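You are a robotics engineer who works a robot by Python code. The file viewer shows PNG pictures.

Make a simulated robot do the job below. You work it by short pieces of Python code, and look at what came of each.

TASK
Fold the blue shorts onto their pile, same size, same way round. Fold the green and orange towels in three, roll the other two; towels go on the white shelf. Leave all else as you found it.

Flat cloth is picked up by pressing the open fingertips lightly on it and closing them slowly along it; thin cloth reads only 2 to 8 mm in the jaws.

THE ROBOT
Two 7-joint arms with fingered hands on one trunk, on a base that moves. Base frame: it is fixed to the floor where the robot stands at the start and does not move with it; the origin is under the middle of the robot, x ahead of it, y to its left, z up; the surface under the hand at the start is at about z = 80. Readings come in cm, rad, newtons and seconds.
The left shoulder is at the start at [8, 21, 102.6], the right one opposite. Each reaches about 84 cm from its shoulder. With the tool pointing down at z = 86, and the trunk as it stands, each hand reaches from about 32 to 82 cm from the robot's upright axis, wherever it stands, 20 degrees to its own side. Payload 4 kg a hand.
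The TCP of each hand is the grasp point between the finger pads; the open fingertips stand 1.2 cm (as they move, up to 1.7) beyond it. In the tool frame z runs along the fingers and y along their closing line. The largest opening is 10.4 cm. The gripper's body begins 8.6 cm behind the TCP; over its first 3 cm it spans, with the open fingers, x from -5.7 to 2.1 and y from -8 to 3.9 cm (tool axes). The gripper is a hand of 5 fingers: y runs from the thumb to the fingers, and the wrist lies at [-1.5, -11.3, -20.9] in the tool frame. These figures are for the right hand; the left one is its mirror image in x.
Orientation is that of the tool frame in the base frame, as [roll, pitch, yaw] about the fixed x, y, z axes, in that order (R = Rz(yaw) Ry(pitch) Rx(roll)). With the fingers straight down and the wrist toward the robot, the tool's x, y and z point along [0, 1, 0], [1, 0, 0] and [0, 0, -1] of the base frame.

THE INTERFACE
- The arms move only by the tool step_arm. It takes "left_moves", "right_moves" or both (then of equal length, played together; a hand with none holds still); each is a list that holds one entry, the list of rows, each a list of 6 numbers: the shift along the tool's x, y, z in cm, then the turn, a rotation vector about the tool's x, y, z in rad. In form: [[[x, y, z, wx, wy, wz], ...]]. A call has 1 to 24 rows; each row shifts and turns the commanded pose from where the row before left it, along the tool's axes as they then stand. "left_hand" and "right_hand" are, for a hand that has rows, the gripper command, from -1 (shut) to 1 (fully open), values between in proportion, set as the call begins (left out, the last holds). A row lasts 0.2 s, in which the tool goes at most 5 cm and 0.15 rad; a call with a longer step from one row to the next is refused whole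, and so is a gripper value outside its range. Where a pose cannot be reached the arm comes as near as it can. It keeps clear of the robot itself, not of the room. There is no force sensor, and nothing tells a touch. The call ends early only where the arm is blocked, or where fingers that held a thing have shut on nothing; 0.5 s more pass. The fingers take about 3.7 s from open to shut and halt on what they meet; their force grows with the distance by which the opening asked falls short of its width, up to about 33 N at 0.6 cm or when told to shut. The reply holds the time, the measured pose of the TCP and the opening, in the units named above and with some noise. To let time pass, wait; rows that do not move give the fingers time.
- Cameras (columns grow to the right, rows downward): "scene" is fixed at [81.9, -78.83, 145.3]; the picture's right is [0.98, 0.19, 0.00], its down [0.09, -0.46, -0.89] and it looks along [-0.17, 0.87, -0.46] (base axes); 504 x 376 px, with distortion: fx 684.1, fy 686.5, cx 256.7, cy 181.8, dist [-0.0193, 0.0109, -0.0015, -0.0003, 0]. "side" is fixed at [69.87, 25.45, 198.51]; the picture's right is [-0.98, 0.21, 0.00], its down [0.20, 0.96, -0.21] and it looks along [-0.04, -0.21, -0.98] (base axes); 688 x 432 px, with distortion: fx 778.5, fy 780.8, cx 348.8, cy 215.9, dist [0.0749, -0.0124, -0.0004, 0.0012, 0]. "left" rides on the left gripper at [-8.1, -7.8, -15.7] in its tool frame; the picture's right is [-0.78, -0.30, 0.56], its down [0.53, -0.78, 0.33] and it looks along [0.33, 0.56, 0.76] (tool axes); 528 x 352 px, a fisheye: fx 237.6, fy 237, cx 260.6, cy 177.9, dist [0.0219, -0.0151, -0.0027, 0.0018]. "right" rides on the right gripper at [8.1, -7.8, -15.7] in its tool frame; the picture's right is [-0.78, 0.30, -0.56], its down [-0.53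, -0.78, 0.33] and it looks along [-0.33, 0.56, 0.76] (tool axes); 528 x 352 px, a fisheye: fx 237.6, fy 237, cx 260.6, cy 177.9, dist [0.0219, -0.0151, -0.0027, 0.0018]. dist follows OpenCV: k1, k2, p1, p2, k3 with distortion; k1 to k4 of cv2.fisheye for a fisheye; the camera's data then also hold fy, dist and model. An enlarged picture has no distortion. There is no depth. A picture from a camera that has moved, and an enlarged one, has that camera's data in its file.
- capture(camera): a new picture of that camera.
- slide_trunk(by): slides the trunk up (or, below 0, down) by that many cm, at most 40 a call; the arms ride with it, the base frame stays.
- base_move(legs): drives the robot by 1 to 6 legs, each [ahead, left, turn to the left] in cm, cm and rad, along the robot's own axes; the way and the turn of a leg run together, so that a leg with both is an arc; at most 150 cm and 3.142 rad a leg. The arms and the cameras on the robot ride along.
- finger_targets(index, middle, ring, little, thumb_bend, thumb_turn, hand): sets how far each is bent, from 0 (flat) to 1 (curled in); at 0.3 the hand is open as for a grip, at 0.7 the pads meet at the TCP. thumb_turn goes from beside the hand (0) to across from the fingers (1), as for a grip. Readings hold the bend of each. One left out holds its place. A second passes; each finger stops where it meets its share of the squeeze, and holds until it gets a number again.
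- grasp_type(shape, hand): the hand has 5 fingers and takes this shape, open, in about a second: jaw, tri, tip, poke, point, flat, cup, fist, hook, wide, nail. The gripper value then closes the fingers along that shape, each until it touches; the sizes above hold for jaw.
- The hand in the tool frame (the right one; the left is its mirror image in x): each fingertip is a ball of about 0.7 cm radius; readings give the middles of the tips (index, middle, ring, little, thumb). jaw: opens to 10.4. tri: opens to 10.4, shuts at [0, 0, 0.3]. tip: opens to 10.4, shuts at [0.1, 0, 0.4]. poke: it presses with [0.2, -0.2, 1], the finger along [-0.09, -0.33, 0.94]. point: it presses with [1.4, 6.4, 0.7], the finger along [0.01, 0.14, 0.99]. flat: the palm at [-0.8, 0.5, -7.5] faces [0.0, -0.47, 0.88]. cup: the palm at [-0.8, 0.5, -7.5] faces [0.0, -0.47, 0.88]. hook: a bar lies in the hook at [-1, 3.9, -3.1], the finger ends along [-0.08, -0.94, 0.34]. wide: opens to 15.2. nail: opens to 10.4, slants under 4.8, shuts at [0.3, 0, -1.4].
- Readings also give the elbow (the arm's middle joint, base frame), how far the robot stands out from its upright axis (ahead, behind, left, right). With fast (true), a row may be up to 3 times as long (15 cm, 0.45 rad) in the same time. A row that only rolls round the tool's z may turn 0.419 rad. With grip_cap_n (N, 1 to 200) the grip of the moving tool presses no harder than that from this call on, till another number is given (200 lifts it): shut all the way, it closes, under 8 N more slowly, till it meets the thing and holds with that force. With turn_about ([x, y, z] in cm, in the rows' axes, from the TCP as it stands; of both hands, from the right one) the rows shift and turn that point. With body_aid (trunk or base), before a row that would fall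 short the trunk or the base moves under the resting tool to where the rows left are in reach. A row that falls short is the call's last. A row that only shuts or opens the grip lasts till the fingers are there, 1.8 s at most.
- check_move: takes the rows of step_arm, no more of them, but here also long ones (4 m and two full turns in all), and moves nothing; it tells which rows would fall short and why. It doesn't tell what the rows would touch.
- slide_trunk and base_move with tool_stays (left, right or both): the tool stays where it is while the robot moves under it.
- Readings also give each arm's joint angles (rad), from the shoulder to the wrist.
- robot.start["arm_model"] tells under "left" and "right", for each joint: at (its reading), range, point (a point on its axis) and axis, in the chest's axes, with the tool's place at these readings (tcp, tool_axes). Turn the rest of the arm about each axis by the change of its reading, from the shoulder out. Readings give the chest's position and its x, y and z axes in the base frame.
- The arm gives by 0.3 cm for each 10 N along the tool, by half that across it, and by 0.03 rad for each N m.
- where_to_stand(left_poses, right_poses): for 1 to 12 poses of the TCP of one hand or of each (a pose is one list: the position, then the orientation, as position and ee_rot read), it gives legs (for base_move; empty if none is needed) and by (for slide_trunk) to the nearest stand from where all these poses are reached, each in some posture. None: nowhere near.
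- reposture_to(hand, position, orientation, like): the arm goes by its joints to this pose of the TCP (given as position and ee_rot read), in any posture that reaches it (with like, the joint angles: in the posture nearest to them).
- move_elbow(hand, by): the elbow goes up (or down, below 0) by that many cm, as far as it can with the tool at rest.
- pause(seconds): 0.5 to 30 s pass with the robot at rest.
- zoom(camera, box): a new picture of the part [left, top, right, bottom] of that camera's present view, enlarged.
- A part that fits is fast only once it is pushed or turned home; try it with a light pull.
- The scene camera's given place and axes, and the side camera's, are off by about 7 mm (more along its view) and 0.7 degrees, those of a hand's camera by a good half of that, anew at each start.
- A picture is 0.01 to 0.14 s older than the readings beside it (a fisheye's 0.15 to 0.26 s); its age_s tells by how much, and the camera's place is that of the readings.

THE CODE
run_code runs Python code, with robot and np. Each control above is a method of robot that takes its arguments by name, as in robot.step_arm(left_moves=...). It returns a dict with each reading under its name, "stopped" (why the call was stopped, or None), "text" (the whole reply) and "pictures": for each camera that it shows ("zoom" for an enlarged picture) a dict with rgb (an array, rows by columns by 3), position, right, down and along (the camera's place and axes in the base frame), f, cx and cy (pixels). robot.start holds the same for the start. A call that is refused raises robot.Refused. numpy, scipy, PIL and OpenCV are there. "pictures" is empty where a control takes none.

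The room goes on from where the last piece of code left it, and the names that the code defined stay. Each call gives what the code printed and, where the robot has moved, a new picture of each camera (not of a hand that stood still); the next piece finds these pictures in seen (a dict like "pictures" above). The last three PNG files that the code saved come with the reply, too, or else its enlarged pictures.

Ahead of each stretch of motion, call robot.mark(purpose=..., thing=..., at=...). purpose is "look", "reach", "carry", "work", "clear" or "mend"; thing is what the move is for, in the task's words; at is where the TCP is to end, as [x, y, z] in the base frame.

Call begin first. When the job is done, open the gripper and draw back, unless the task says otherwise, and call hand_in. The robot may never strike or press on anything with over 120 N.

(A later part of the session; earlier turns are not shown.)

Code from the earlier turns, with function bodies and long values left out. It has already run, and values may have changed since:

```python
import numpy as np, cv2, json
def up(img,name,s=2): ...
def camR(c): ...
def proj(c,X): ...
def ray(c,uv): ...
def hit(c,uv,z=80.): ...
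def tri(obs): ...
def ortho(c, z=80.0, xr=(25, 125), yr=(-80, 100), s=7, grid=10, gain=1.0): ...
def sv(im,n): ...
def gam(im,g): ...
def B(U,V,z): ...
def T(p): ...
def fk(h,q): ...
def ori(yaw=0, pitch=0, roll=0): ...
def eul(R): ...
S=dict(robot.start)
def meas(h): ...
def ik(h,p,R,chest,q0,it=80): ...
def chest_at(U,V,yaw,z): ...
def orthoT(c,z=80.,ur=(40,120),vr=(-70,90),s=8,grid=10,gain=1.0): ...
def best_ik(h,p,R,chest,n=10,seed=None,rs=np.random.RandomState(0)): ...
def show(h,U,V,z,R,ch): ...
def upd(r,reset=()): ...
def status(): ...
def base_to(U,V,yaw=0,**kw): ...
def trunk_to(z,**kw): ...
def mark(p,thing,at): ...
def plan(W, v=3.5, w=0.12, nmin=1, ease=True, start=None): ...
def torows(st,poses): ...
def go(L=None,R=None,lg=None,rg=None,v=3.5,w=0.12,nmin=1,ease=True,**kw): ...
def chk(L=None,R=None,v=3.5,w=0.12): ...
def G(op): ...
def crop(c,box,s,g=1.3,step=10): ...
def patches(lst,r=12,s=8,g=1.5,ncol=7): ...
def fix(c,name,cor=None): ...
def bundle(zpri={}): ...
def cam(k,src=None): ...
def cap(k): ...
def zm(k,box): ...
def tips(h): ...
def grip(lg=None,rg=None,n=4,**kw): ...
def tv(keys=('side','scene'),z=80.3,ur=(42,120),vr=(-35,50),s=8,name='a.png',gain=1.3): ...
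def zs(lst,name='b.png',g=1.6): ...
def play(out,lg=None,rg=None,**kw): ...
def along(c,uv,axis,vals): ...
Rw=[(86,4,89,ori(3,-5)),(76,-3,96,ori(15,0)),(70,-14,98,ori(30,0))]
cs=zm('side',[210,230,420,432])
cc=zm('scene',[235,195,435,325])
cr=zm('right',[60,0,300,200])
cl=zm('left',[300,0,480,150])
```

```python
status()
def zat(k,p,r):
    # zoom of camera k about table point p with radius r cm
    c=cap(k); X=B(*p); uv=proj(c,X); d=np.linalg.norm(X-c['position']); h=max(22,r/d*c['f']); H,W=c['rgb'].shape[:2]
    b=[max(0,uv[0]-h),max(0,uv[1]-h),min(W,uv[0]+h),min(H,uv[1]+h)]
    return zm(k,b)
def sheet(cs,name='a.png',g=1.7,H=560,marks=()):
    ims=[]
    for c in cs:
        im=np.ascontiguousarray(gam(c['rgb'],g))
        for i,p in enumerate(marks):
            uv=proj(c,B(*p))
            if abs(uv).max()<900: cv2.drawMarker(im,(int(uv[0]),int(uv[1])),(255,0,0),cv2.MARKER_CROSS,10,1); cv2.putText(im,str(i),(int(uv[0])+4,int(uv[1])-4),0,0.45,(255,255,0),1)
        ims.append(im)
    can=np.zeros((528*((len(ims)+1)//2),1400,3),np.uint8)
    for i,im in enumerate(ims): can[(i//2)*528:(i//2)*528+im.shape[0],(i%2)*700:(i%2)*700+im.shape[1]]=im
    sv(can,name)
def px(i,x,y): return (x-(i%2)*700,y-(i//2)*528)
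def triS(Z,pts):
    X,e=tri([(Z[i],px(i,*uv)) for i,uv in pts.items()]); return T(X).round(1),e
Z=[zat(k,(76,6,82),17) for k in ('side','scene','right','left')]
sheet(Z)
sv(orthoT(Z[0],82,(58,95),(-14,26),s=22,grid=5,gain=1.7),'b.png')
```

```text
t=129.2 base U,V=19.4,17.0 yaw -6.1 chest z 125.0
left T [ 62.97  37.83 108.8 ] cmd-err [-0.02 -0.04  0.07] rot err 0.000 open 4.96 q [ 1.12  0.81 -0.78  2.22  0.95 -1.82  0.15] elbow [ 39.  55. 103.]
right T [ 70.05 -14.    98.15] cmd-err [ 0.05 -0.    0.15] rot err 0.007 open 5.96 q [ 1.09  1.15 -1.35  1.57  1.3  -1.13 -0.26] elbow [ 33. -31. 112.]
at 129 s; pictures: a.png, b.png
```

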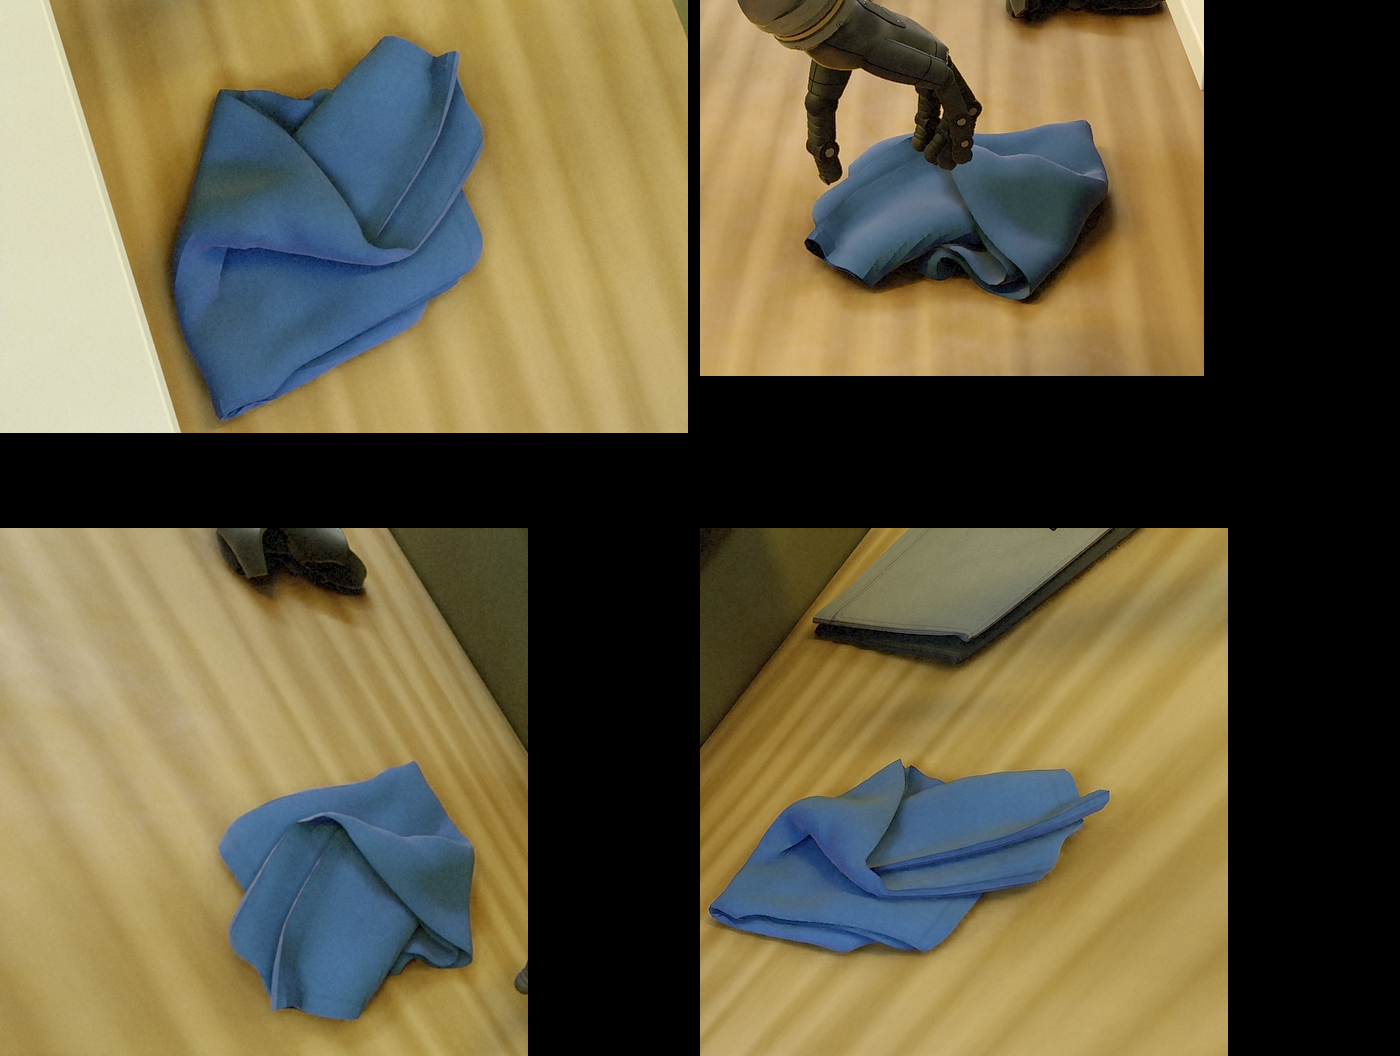

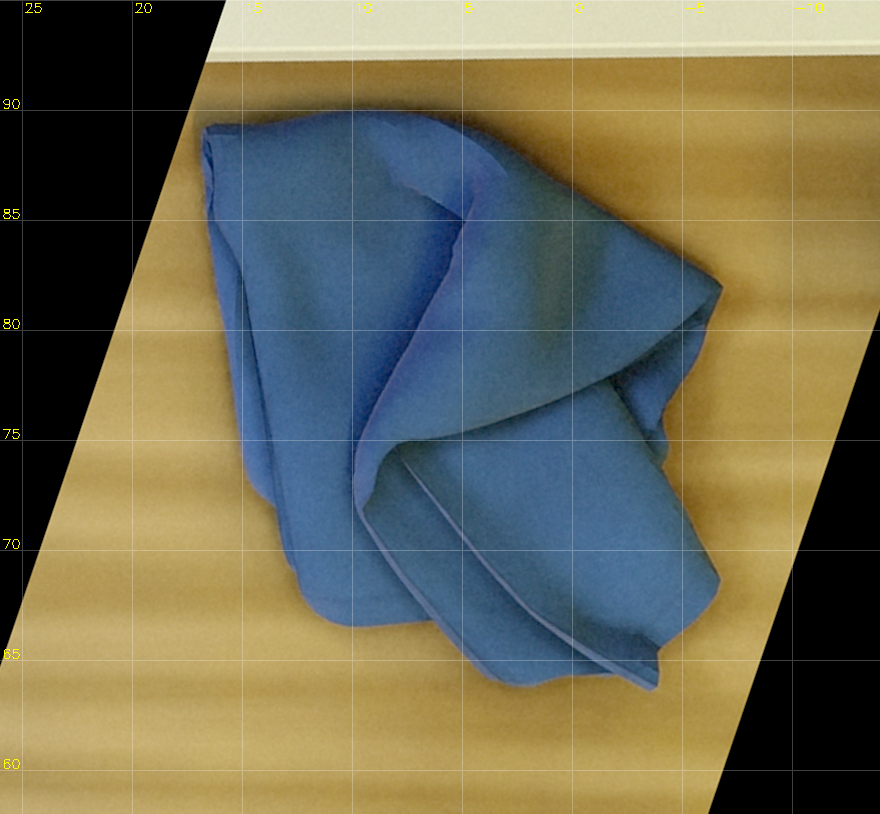

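```python
print('corner top',triS(Z,{0:(372,247),2:(332,824),3:(868,866)}))
print('corner low',triS(Z,{0:(413,253),2:(299,822),3:(886,896)}))
print('left corner',triS(Z,{0:(222,418),2:(414,762),3:(710,908),1:(1087,121)}))
print('crease end',triS(Z,{0:(219,91),2:(470,958),3:(901,760),1:(1030,296)}))
print('ridge',triS(Z,{0:(222,247),2:(441,838),3:(808,835)}))
print('hem tip',triS(Z,{0:(457,53),2:(275,1008),3:(1108,792),1:(806,240)}))
for yaw in (-80,-100,-113):
    chk(R=[(72,-5,98,ori(-20,0)),(75,5,95,ori(yaw+25,0)),(76.5,7.5,88,ori(yaw,0)),(76.5,7.5,83,ori(yaw,0))])
```

```text
corner top (array([74.3,  8.6, 85.5]), [0.28, 0.23, 0.17])
corner low (array([71.9,  9.9, 84.3]), [0.01, 0.25, 0.24])
left corner (array([88.7, 16.7, 83.1]), [0.12, 0.15, 0.14, 0.17])
crease end (array([82.1, -6.9, 81.1]), [0.08, 0.38, 0.33, 0.28])
ridge (array([84.5,  5.3, 84.1]), [0.74, 0.69, 1.0])
hem tip (array([63.7, -3.6, 82.9]), [0.15, 0.1, 0.15, 0.09])
19 rows; every row is in reach
22 rows; right hand would fall short: row 21, 22 (row 21: joint 4 at its end (1 is at the shoulder); short by 0.8 cm and 0.0 rad; the last pose is in reach with the trunk moved by -5.0 cm; with body_aid the robot looks for a place from which the rows are in reach)
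24 rows; right hand would fall short: row 22, 23, 24 (row 22: joint 4 at its end (1 is at the shoulder); short by 2.3 cm and 0.087 rad; the last pose is in reach with the trunk moved by -15.0 cm; with body_aid the robot looks for a place from which the rows are in reach)
at 129 s; pictures: scene, side
```

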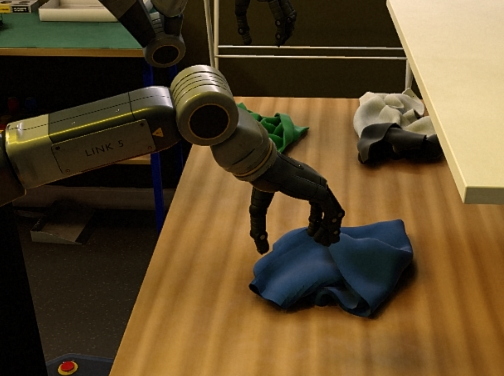

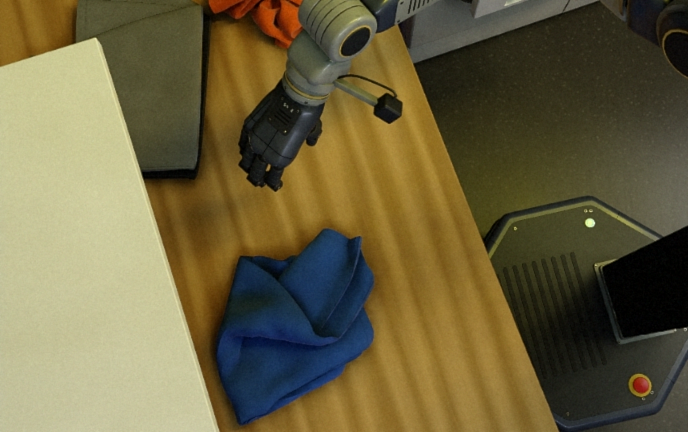

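```python
mark('mend','blue shorts',(77.3,6.8,84.4))
base_to(25,10,-6); trunk_to(119); status()
Ro=ori(-108,18)
Rw=[(73,-10,96,ori(-15,0)),(75,4,95,ori(-75,8)),(77.3,7,90,Ro),(77.3,7,87.5,Ro)]
chk(R=Rw+[(77.3,6.8,84.4,Ro)])
```

```text
t=132.2 base U,V=25.0,10.0 yaw -6.0 chest z 119.0
left T [ 68.5   30.9  102.84] cmd-err [0. 0. 0.] rot err 0.000 open 4.96 q [ 1.11  0.82 -0.78  2.21  0.96 -1.82  0.15] elbow [45. 48. 98.]
right T [ 75.76 -20.91  92.08] cmd-err [0. 0. 0.] rot err 0.000 open 5.96 q [ 1.09  1.15 -1.35  1.56  1.3  -1.14 -0.26] elbow [ 39. -38. 106.]
24 rows; right hand would fall short: row 21, 22, 24 (row 21: joint 3, 6 at its end (1 is at the shoulder); short by 1.2 cm and 0.105 rad; no clear posture reaches the last pose from here; it does with the base 7.1 cm ahead and 7.1 to the left; it does with the tool turned by [0.506, -0.105, 0.0] rad about the base axes; with body_aid the robot looks for a place from which the rows are in reach)
at 132 s; pictures: scene, right, left, side
```

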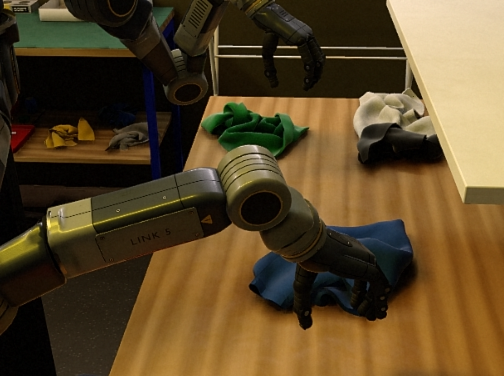

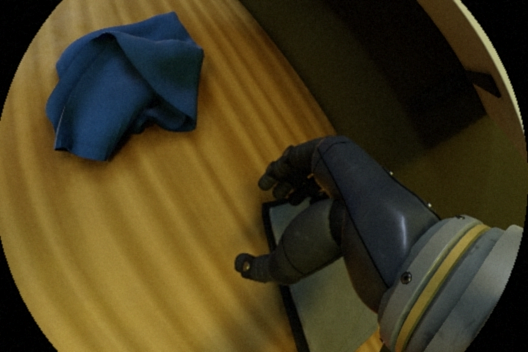

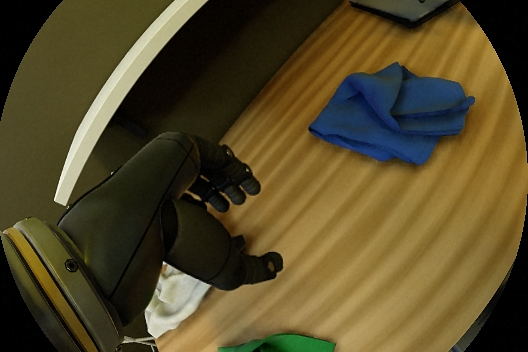

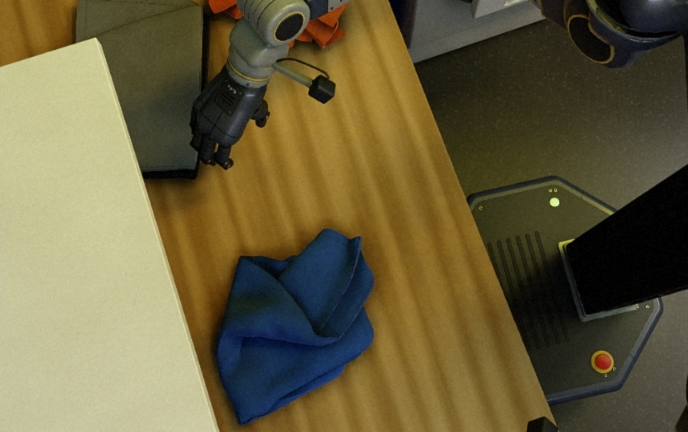

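```python
for yaw,p in ((-100,10),(-100,5),(-95,12)):
    Ro=ori(yaw,p)
    Rw=[(73,-10,96,ori(-15,0)),(75,4,95,ori(-70,4)),(77.3,7,90,Ro),(77.3,7,87.5,Ro)]
    chk(R=Rw+[(77.3,6.8,84,Ro)])
Z=[zat(k,(77,7,84),9) for k in ('side','scene','right','left')]
sheet(Z,marks=[(77.8,10.8,83),(77,8.4,85.2),(76.6,3.4,85)])
```

```text
23 rows; right hand would fall short: row 23 (row 23: joint 4 at its end (1 is at the shoulder); short by 1.6 cm and 0.0 rad; the last pose is in reach with the trunk moved by -5.0 cm; with body_aid the robot looks for a place from which the rows are in reach)
23 rows; every row is in reach
22 rows; every row is in reach
at 132 s; pictures: scene, side, a.png
```

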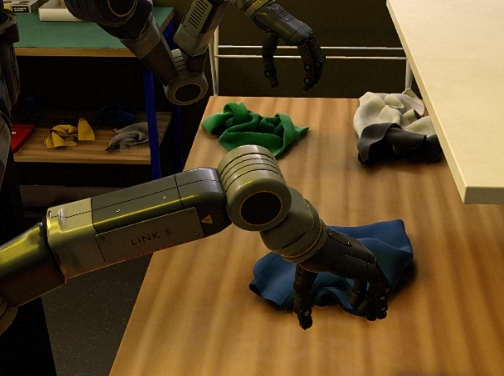

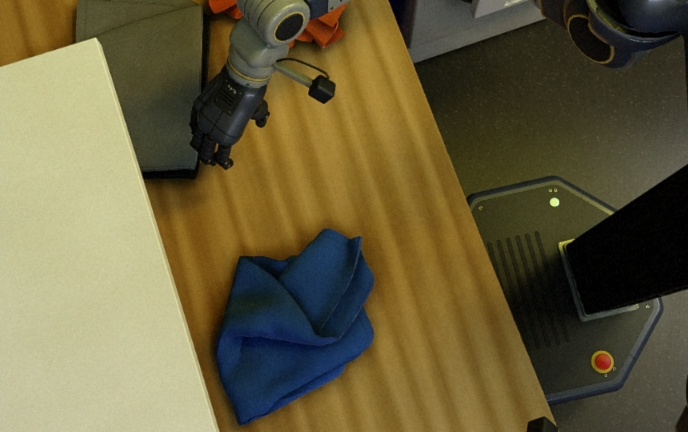

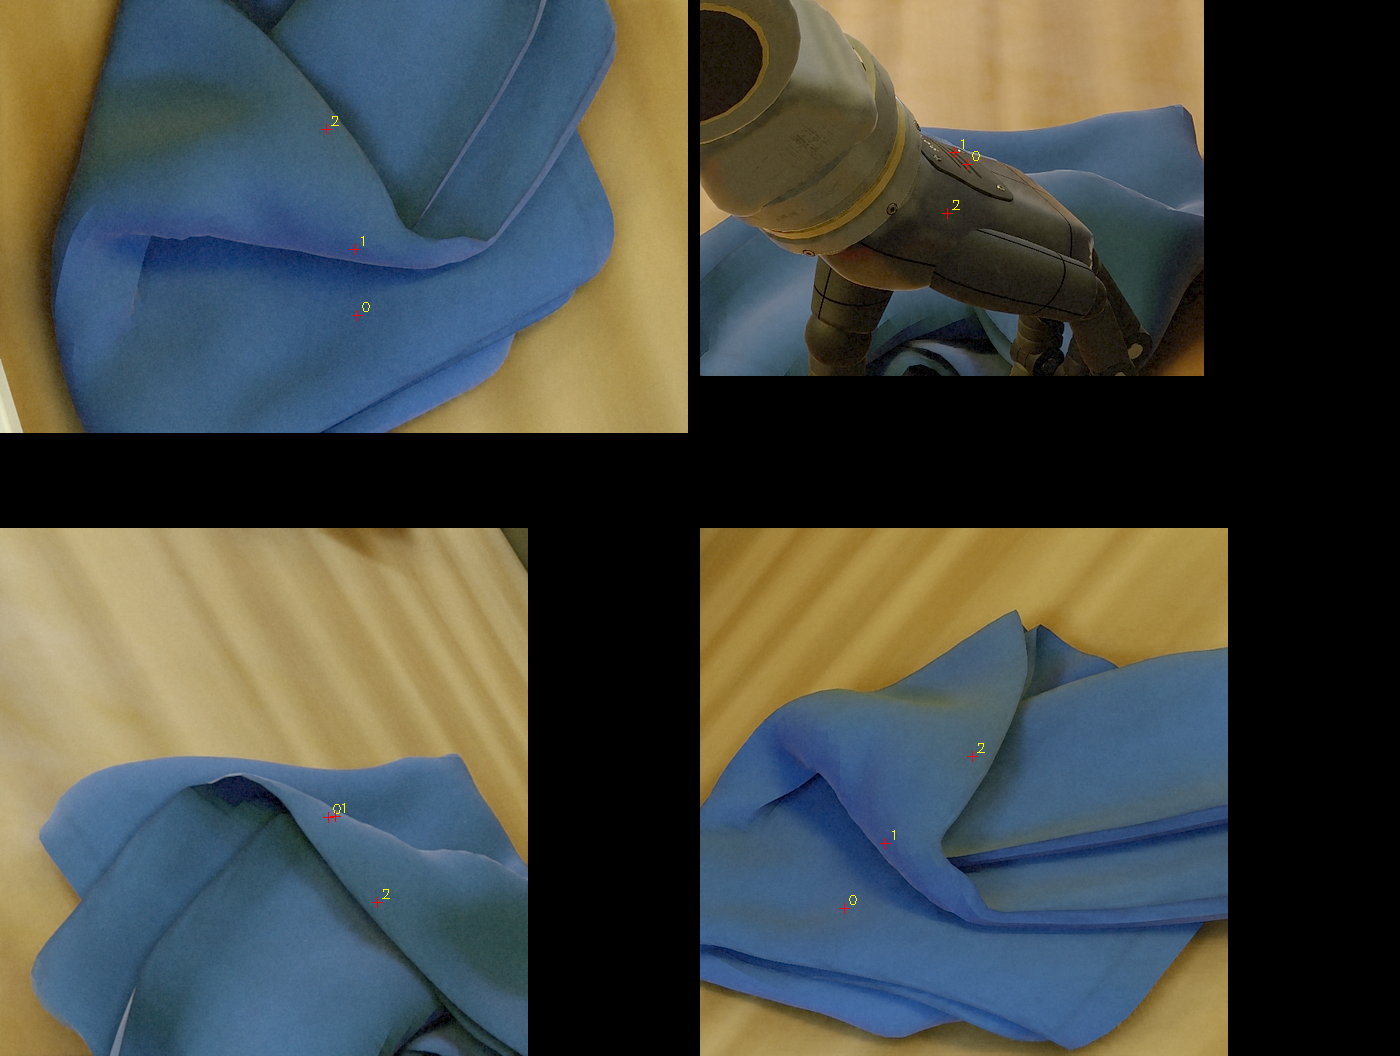

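```python
Ro=ori(-95,9)
Rw=[(73,-10,96,ori(-15,0)),(75.5,4,95,ori(-68,4)),(78.3,6.8,90,Ro),(78.3,6.8,87,Ro),(78.3,6.6,83.8,Ro)]
chk(R=Rw); go(R=Rw,rg=G(6.4),v=2.5); status(); print(tips('right'))
Z=[zat(k,(78,7,84),9) for k in ('scene','right','left')]; sheet(Z)
```

```text
22 rows; every row is in reach
t=138.0 base U,V=25.0,10.0 yaw -6.0 chest z 119.0
left T [ 68.52  31.01 102.77] cmd-err [ 0.02  0.11 -0.07] rot err 0.003 open 4.96 q [ 1.11  0.82 -0.78  2.22  0.96 -1.83  0.15] elbow [45. 48. 98.]
right T [78.41  6.61 83.79] cmd-err [ 0.11  0.01 -0.01] rot err 0.005 open 6.3 q [-0.68  1.3  -1.69  0.06  1.08 -1.84  2.3 ] elbow [ 56.   2. 111.]
[[78.62  2.72 83.97]
 [77.03  2.8  84.02]
 [75.47  2.9  84.41]
 [73.8   2.99 85.63]
 [78.71 10.53 82.91]]
at 138 s; pictures: scene, right, side, a.png
```

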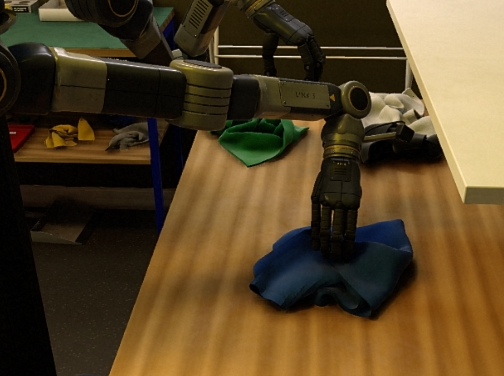

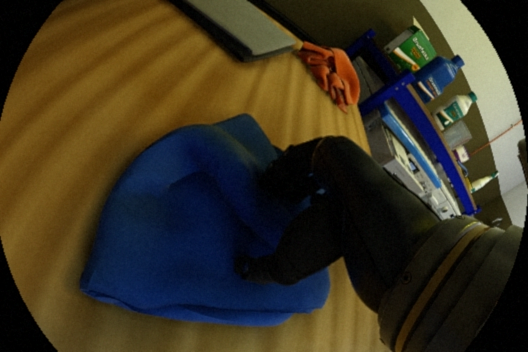

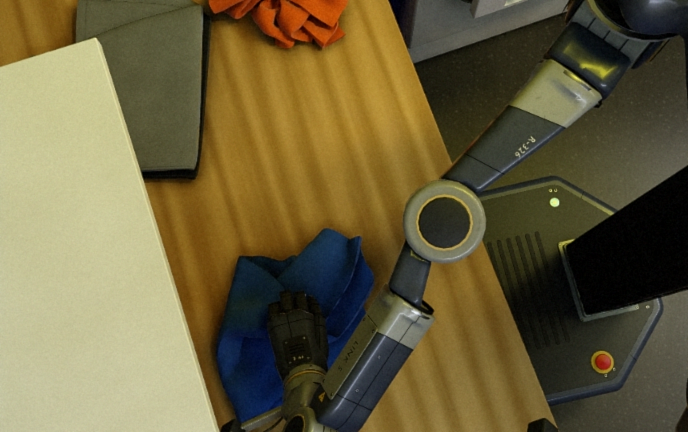

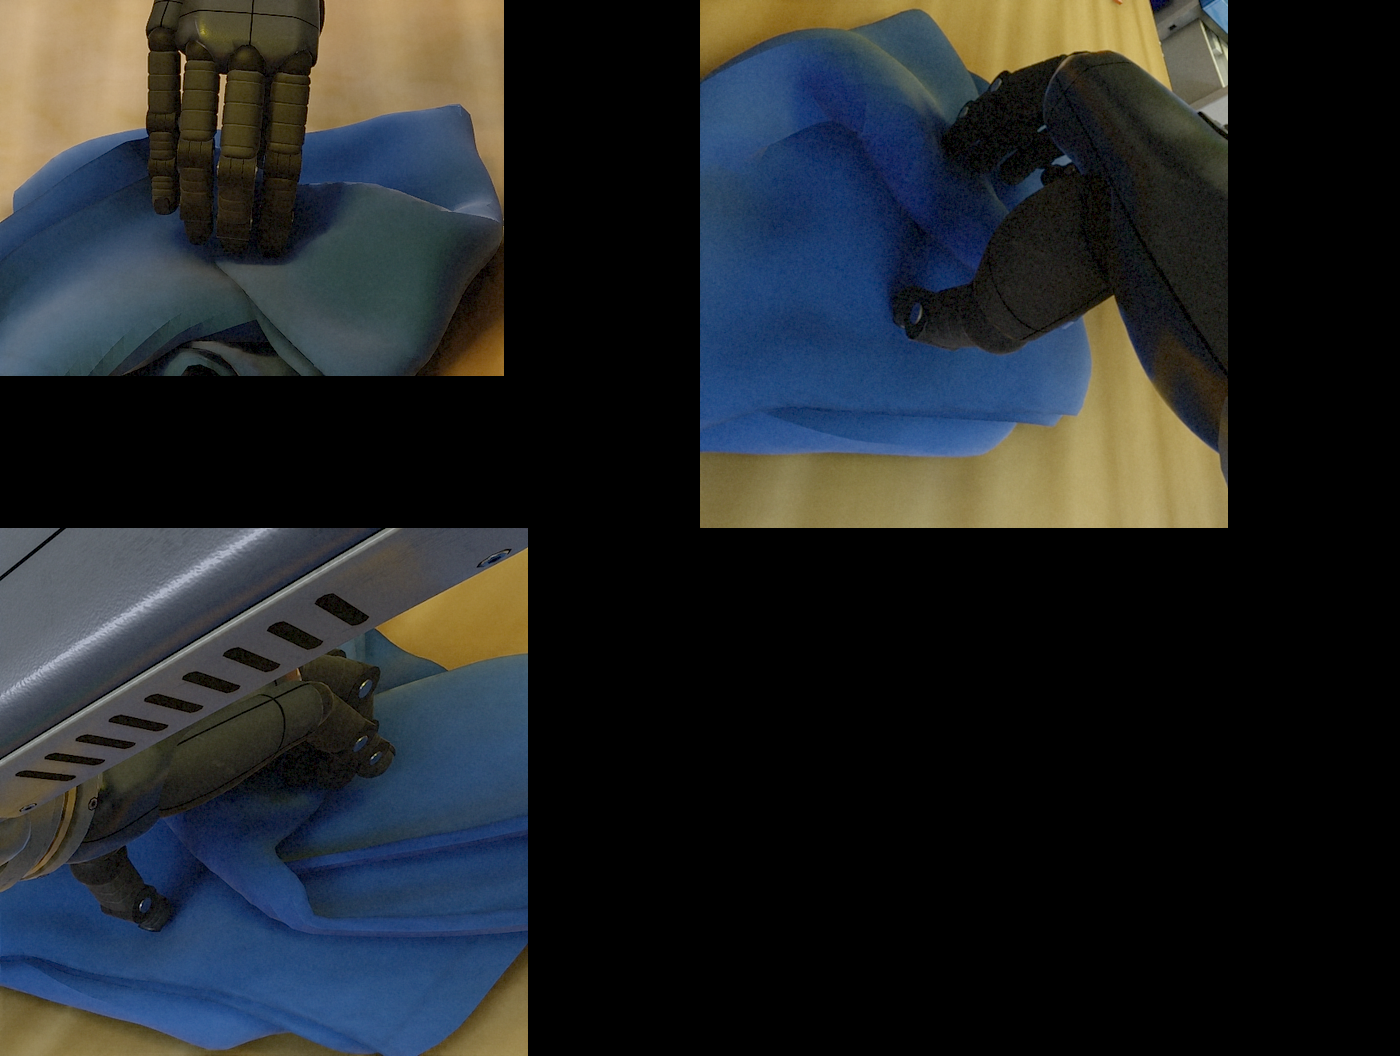

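```python
go(R=[(78.3,6.6,84.15,Ro)],v=1,nmin=1,ease=False)
grip(None,-1,3,grip_cap_n=22); print(S['right_fingertips'])
Z1=[zat(k,(78,7,84),9) for k in ('right','left')]
Rw=[(79,4,89,ori(-85,5)),(81,-2,92,ori(-55,0))]
chk(R=Rw); go(R=Rw,v=1.8); status()
Z=[zat(k,(79,3,86),16) for k in ('scene','left')]; sheet(Z1+Z)
```

```text
[[0.55, 0.44, 0.55], [-1.32, 0.48, 0.52], [-2.71, -0.02, 0.1], [-4.28, 0.09, -1.31], [-0.1, -1.3, 0.27]]
8 rows; every row is in reach
t=145.5 base U,V=25.0,10.0 yaw -6.0 chest z 118.9
left T [ 68.53  30.98 102.78] cmd-err [ 0.03  0.09 -0.06] rot err 0.003 open 4.96 q [ 1.11  0.82 -0.77  2.22  0.96 -1.83  0.15] elbow [45. 48. 97.]
right T [81.05 -2.1  91.98] cmd-err [ 0.05 -0.1  -0.02] rot err 0.004 open 0.0 q [ 0.1   1.55 -1.76  1.24  1.02 -1.67  2.02] elbow [ 59. -20. 118.]
at 146 s; pictures: scene, right, side, a.png
```

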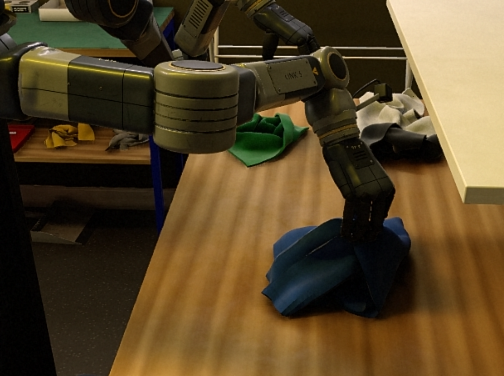

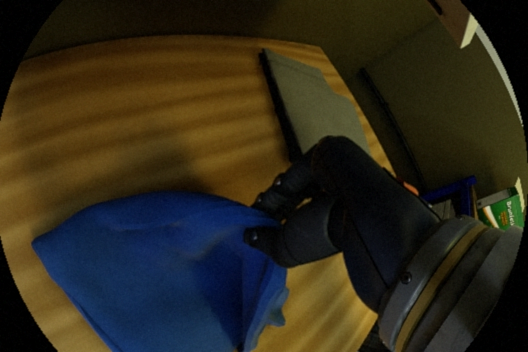

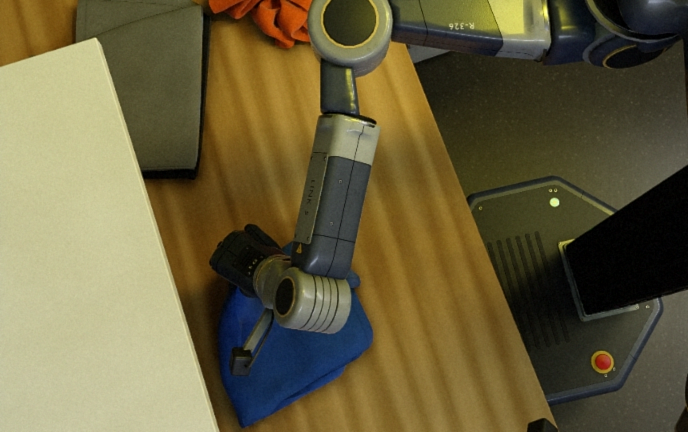

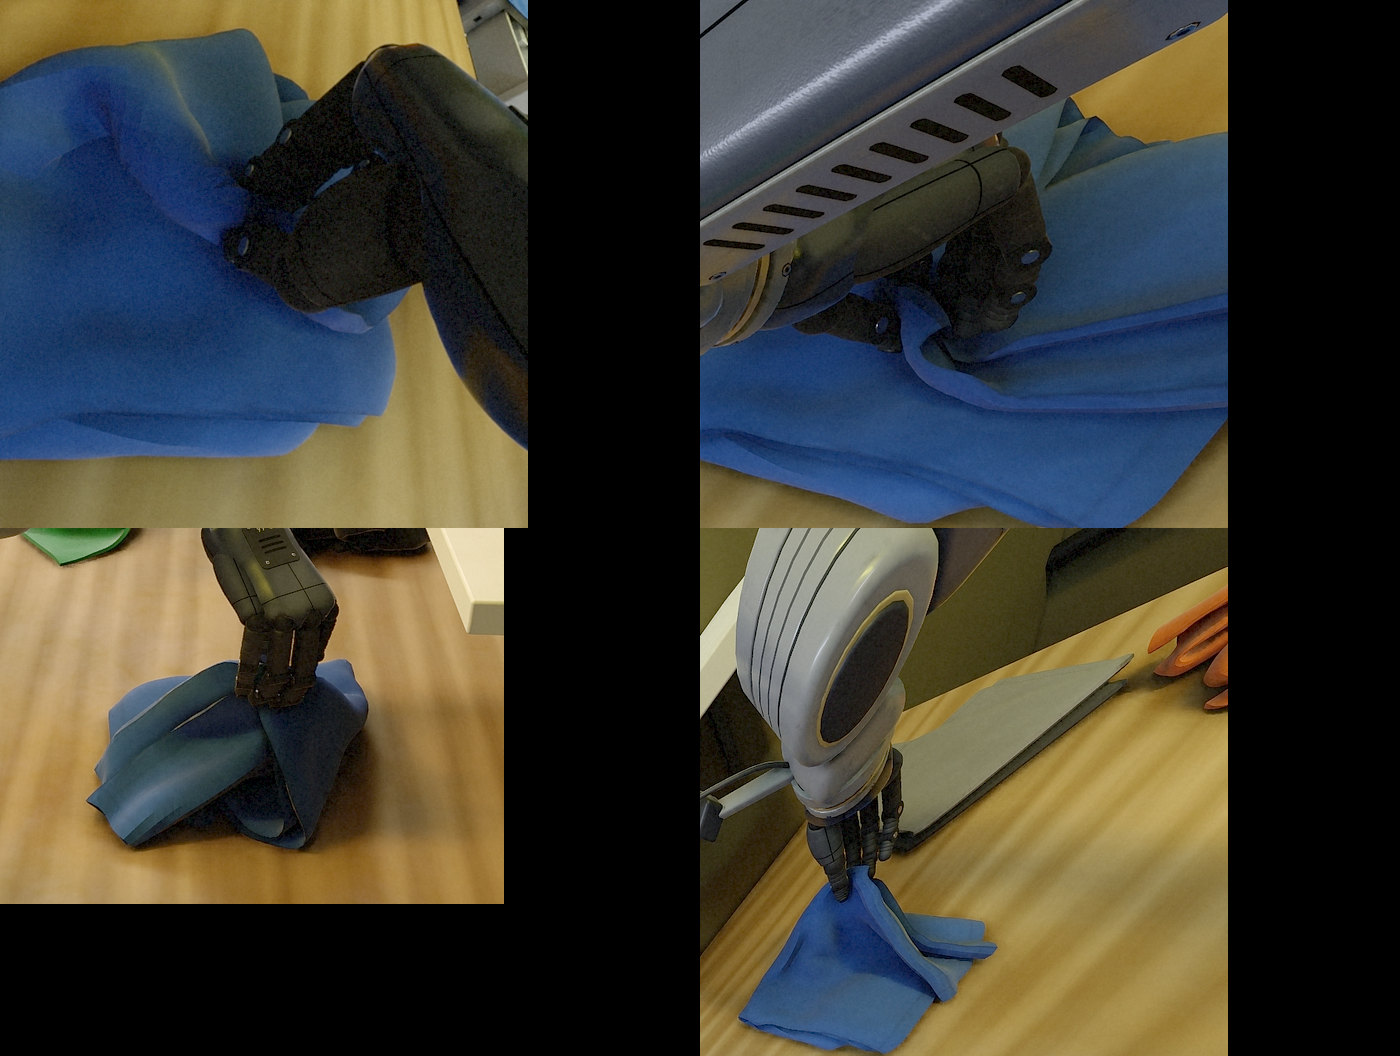

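```python
Rw=[(83.5,-5.5,90,ori(-20,0)),(85.5,-7.5,87,ori(10,0))]
Lw=[(77,24,95,ori(-15,3)),(84,18,91,ori(-12,0))]
chk(Lw,Rw); go(Lw,Rw,lg=G(6.4),v=2.2); status()
Z=[zat(k,(81,6,83),17) for k in ('side','scene','right','left')]; sheet(Z)
```

```text
11 rows; every row is in reach
t=148.7 base U,V=25.0,10.0 yaw -6.0 chest z 119.1
left T [84.09 18.09 90.95] cmd-err [ 0.09  0.09 -0.05] rot err 0.003 open 6.41 q [ 0.54  0.84 -0.99  1.57  0.44 -1.42  0.47] elbow [54. 41. 98.]
right T [85.55 -7.56 87.  ] cmd-err [ 0.05 -0.06  0.  ] rot err 0.003 open 0.0 q [ 0.52  1.49 -1.87  1.31  1.09 -0.74  0.8 ] elbow [ 54. -31. 117.]
at 149 s; pictures: scene, right, left, side, a.png
```

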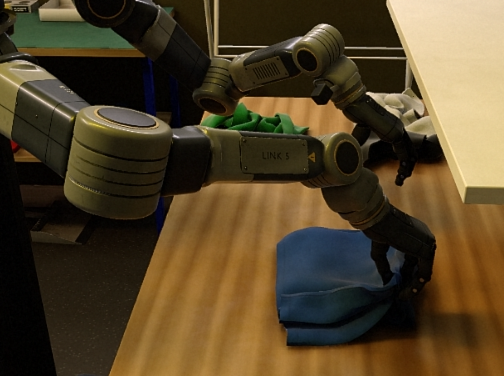

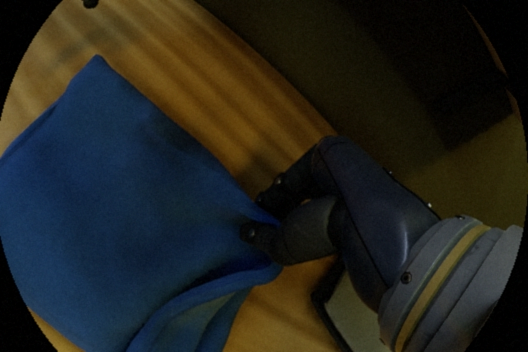

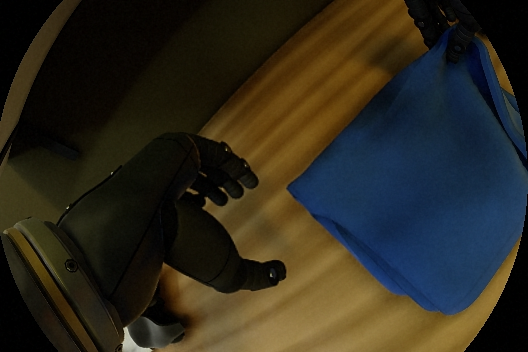

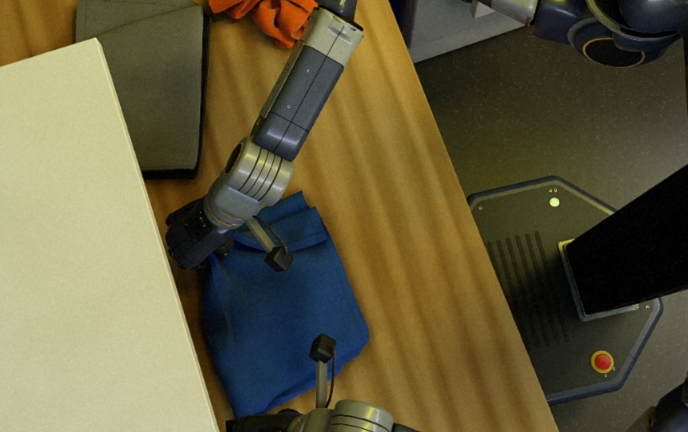

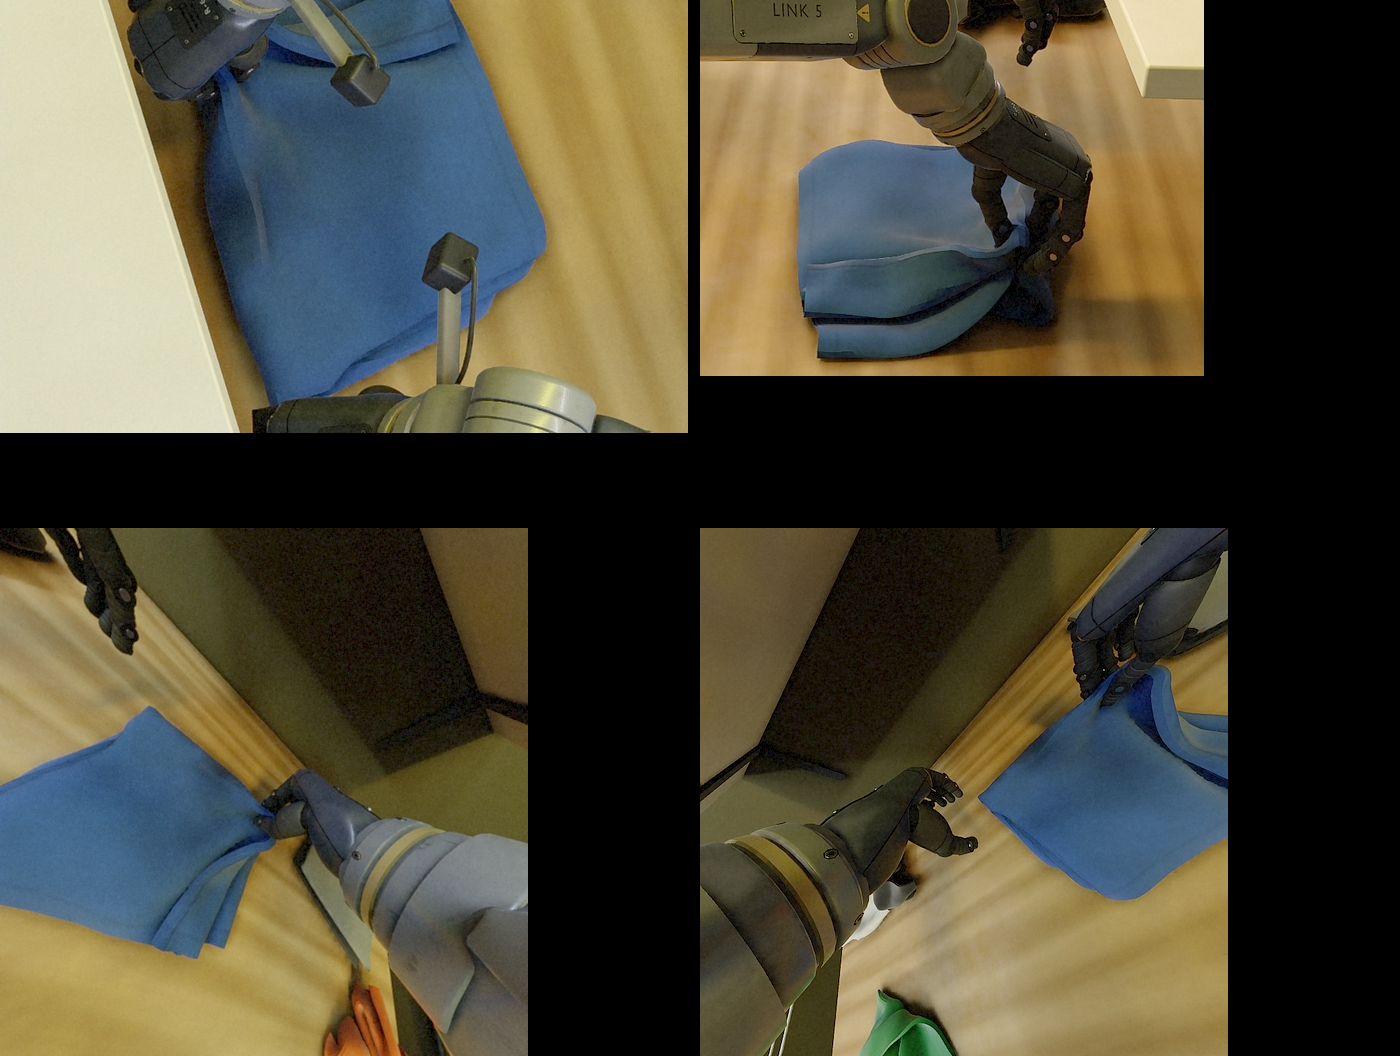

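```python
print(triS(Z,{0:(272,405),2:(150,708),3:(980,797)}))
zl=zm('left',[270,90,420,240]); zr_=zm('right',[40,30,200,190])
sv(np.hstack([orthoT(c,82.3,(76,96),(0,22),s=22,grid=2,gain=1.8) for c in (Z[0],zl,zr_)]),'a.png')
```

```text
(array([88.9, 15.7, 83.4]), [0.36, 0.32, 0.22])
at 149 s; pictures: a.png
```

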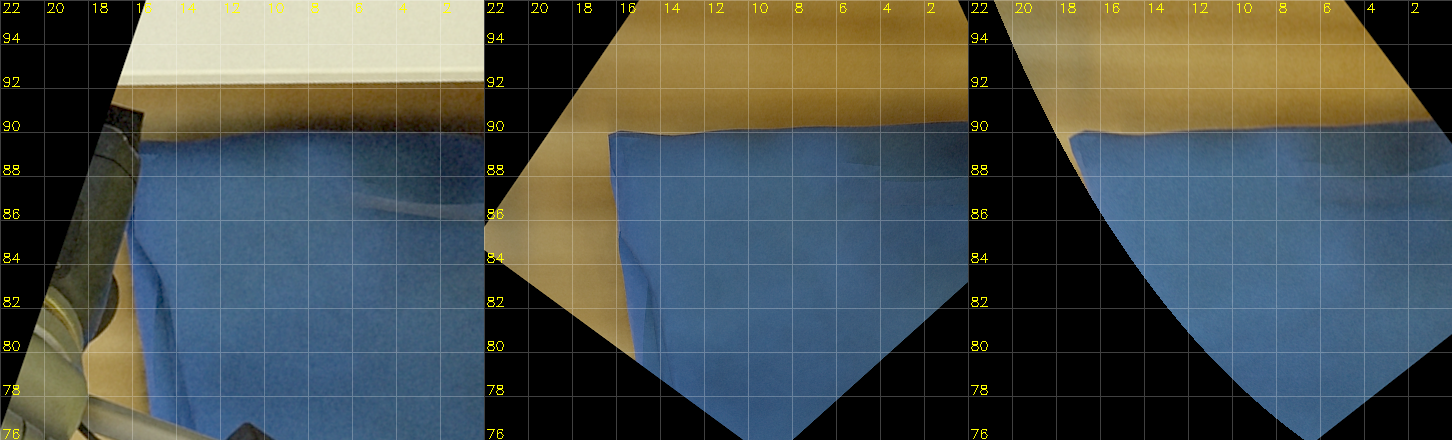

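```python
mark('reach','blue shorts',(87,12.2,81.4))
Lo=ori(-10,-7)
Lw=[(86.8,12.8,87,Lo),(87,12.2,84.5,Lo),(87,12.2,81.4,Lo)]; Rw=[(85.6,-7.6,87,ori(16,0))]*3
chk(Lw,Rw); go(Lw,Rw,v=1.6); status(); print(tips('left'))
grip(-1,None,3,grip_cap_n=25); print(S['left_fingertips'])
Z=[zat(k,(86,11,83),9) for k in ('right','left')]; sheet(Z)
```

```text
6 rows; every row is in reach
t=152.1 base U,V=25.0,10.0 yaw -6.0 chest z 119.1
left T [87.15 12.2  81.66] cmd-err [ 0.15 -0.    0.26] rot err 0.011 open 6.16 q [ 0.28  0.87 -1.    1.14  0.43 -1.22  0.56] elbow [57. 35. 99.]
right T [85.65 -7.62 87.  ] cmd-err [ 0.05 -0.02  0.  ] rot err 0.003 open 0.0 q [ 0.53  1.49 -1.88  1.28  1.22 -0.68  0.59] elbow [ 54. -31. 117.]
[[90.78 10.96 80.85]
 [91.06 12.54 80.84]
 [91.43 14.22 81.28]
 [92.17 15.55 82.38]
 [83.05 12.87 81.93]]
[[-0.64, 0.08, 0.3], [0.84, -0.01, 0.36], [2.76, -0.01, 0.11], [4.23, 0.1, -1.25], [-0.12, -1.87, 0.2]]
at 156 s; pictures: scene, right, left, side, a.png
```

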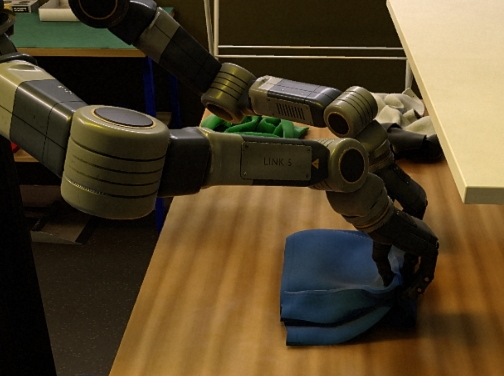

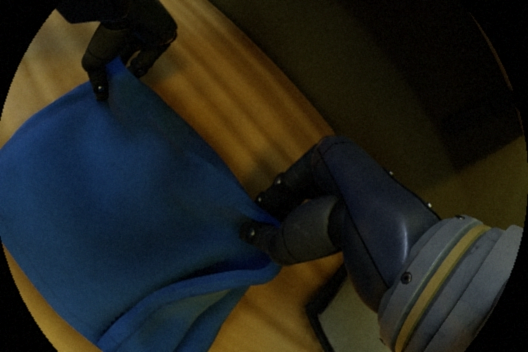

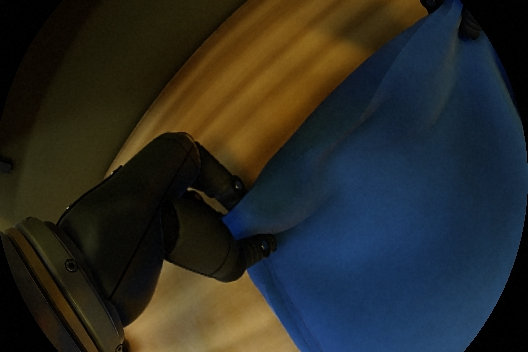

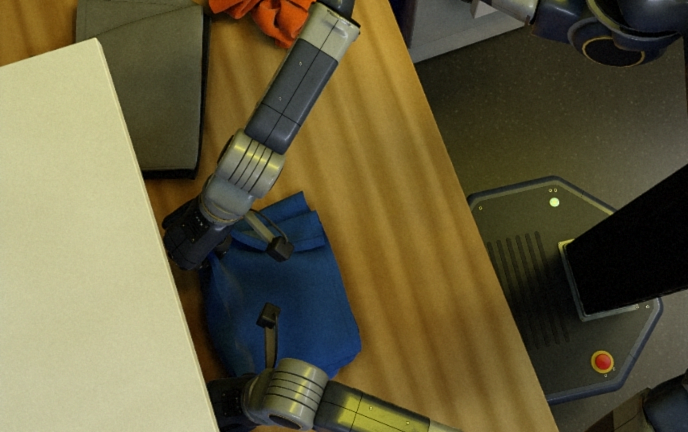

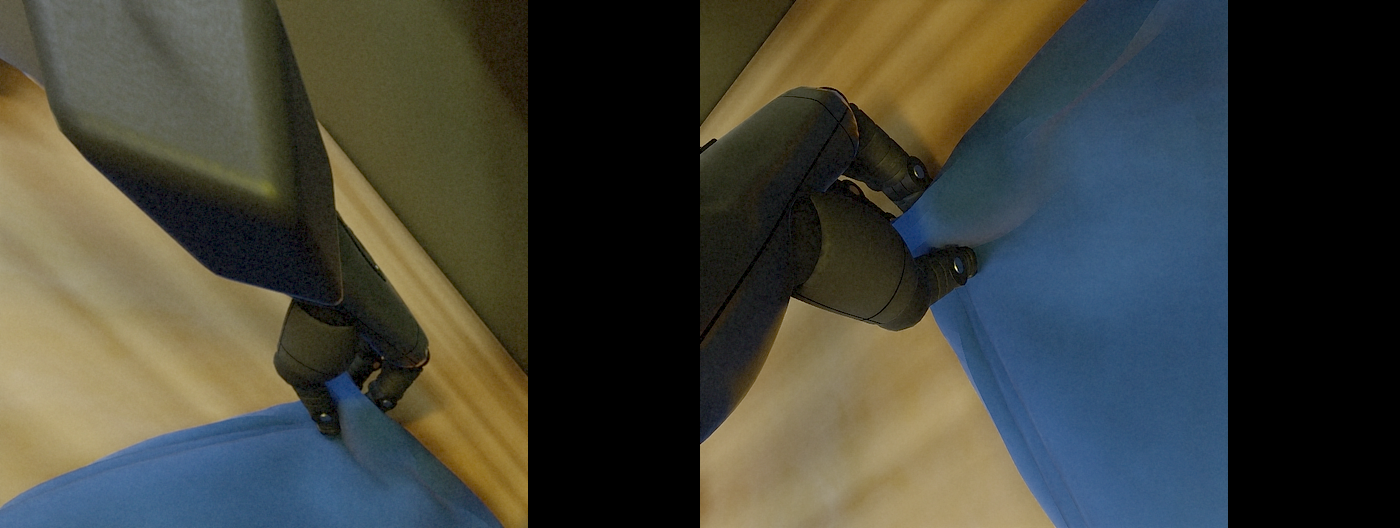

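```python
mark('carry','blue shorts',(75,2,111))
Lw=[(84,12.6,90,ori(-12,8)),(77.5,13,100,ori(-15,25)),(76,13,111,ori(-18,40))]
Rw=[(83.5,-8,91,ori(16,8)),(77.5,-8.3,100,ori(16,25)),(76,-8.3,111,ori(18,40))]
chk(Lw,Rw); go(Lw,Rw,v=2.2); status()
Z=[zat('side',(76,2,105),22),zat('scene',(76,2,99),22),zm('right',[60,120,330,352]),zm('left',[200,120,470,352])]; sheet(Z,g=1.9)
```

```text
11 rows; every row is in reach
t=159.7 base U,V=25.0,10.0 yaw -6.0 chest z 118.9
left T [ 76.03  12.93 110.94] cmd-err [ 0.03 -0.07 -0.06] rot err 0.004 open 0.0 q [ 0.59  0.8  -1.03  2.26  0.09 -1.39  0.64] elbow [52. 41. 97.]
right T [ 76.07  -8.36 110.94] cmd-err [ 0.07 -0.06 -0.06] rot err 0.006 open 0.0 q [ 1.15  1.52 -1.5   2.15  0.51 -0.66  1.1 ] elbow [ 38. -41. 117.]
at 161 s; pictures: scene, right, left, side, a.png
```

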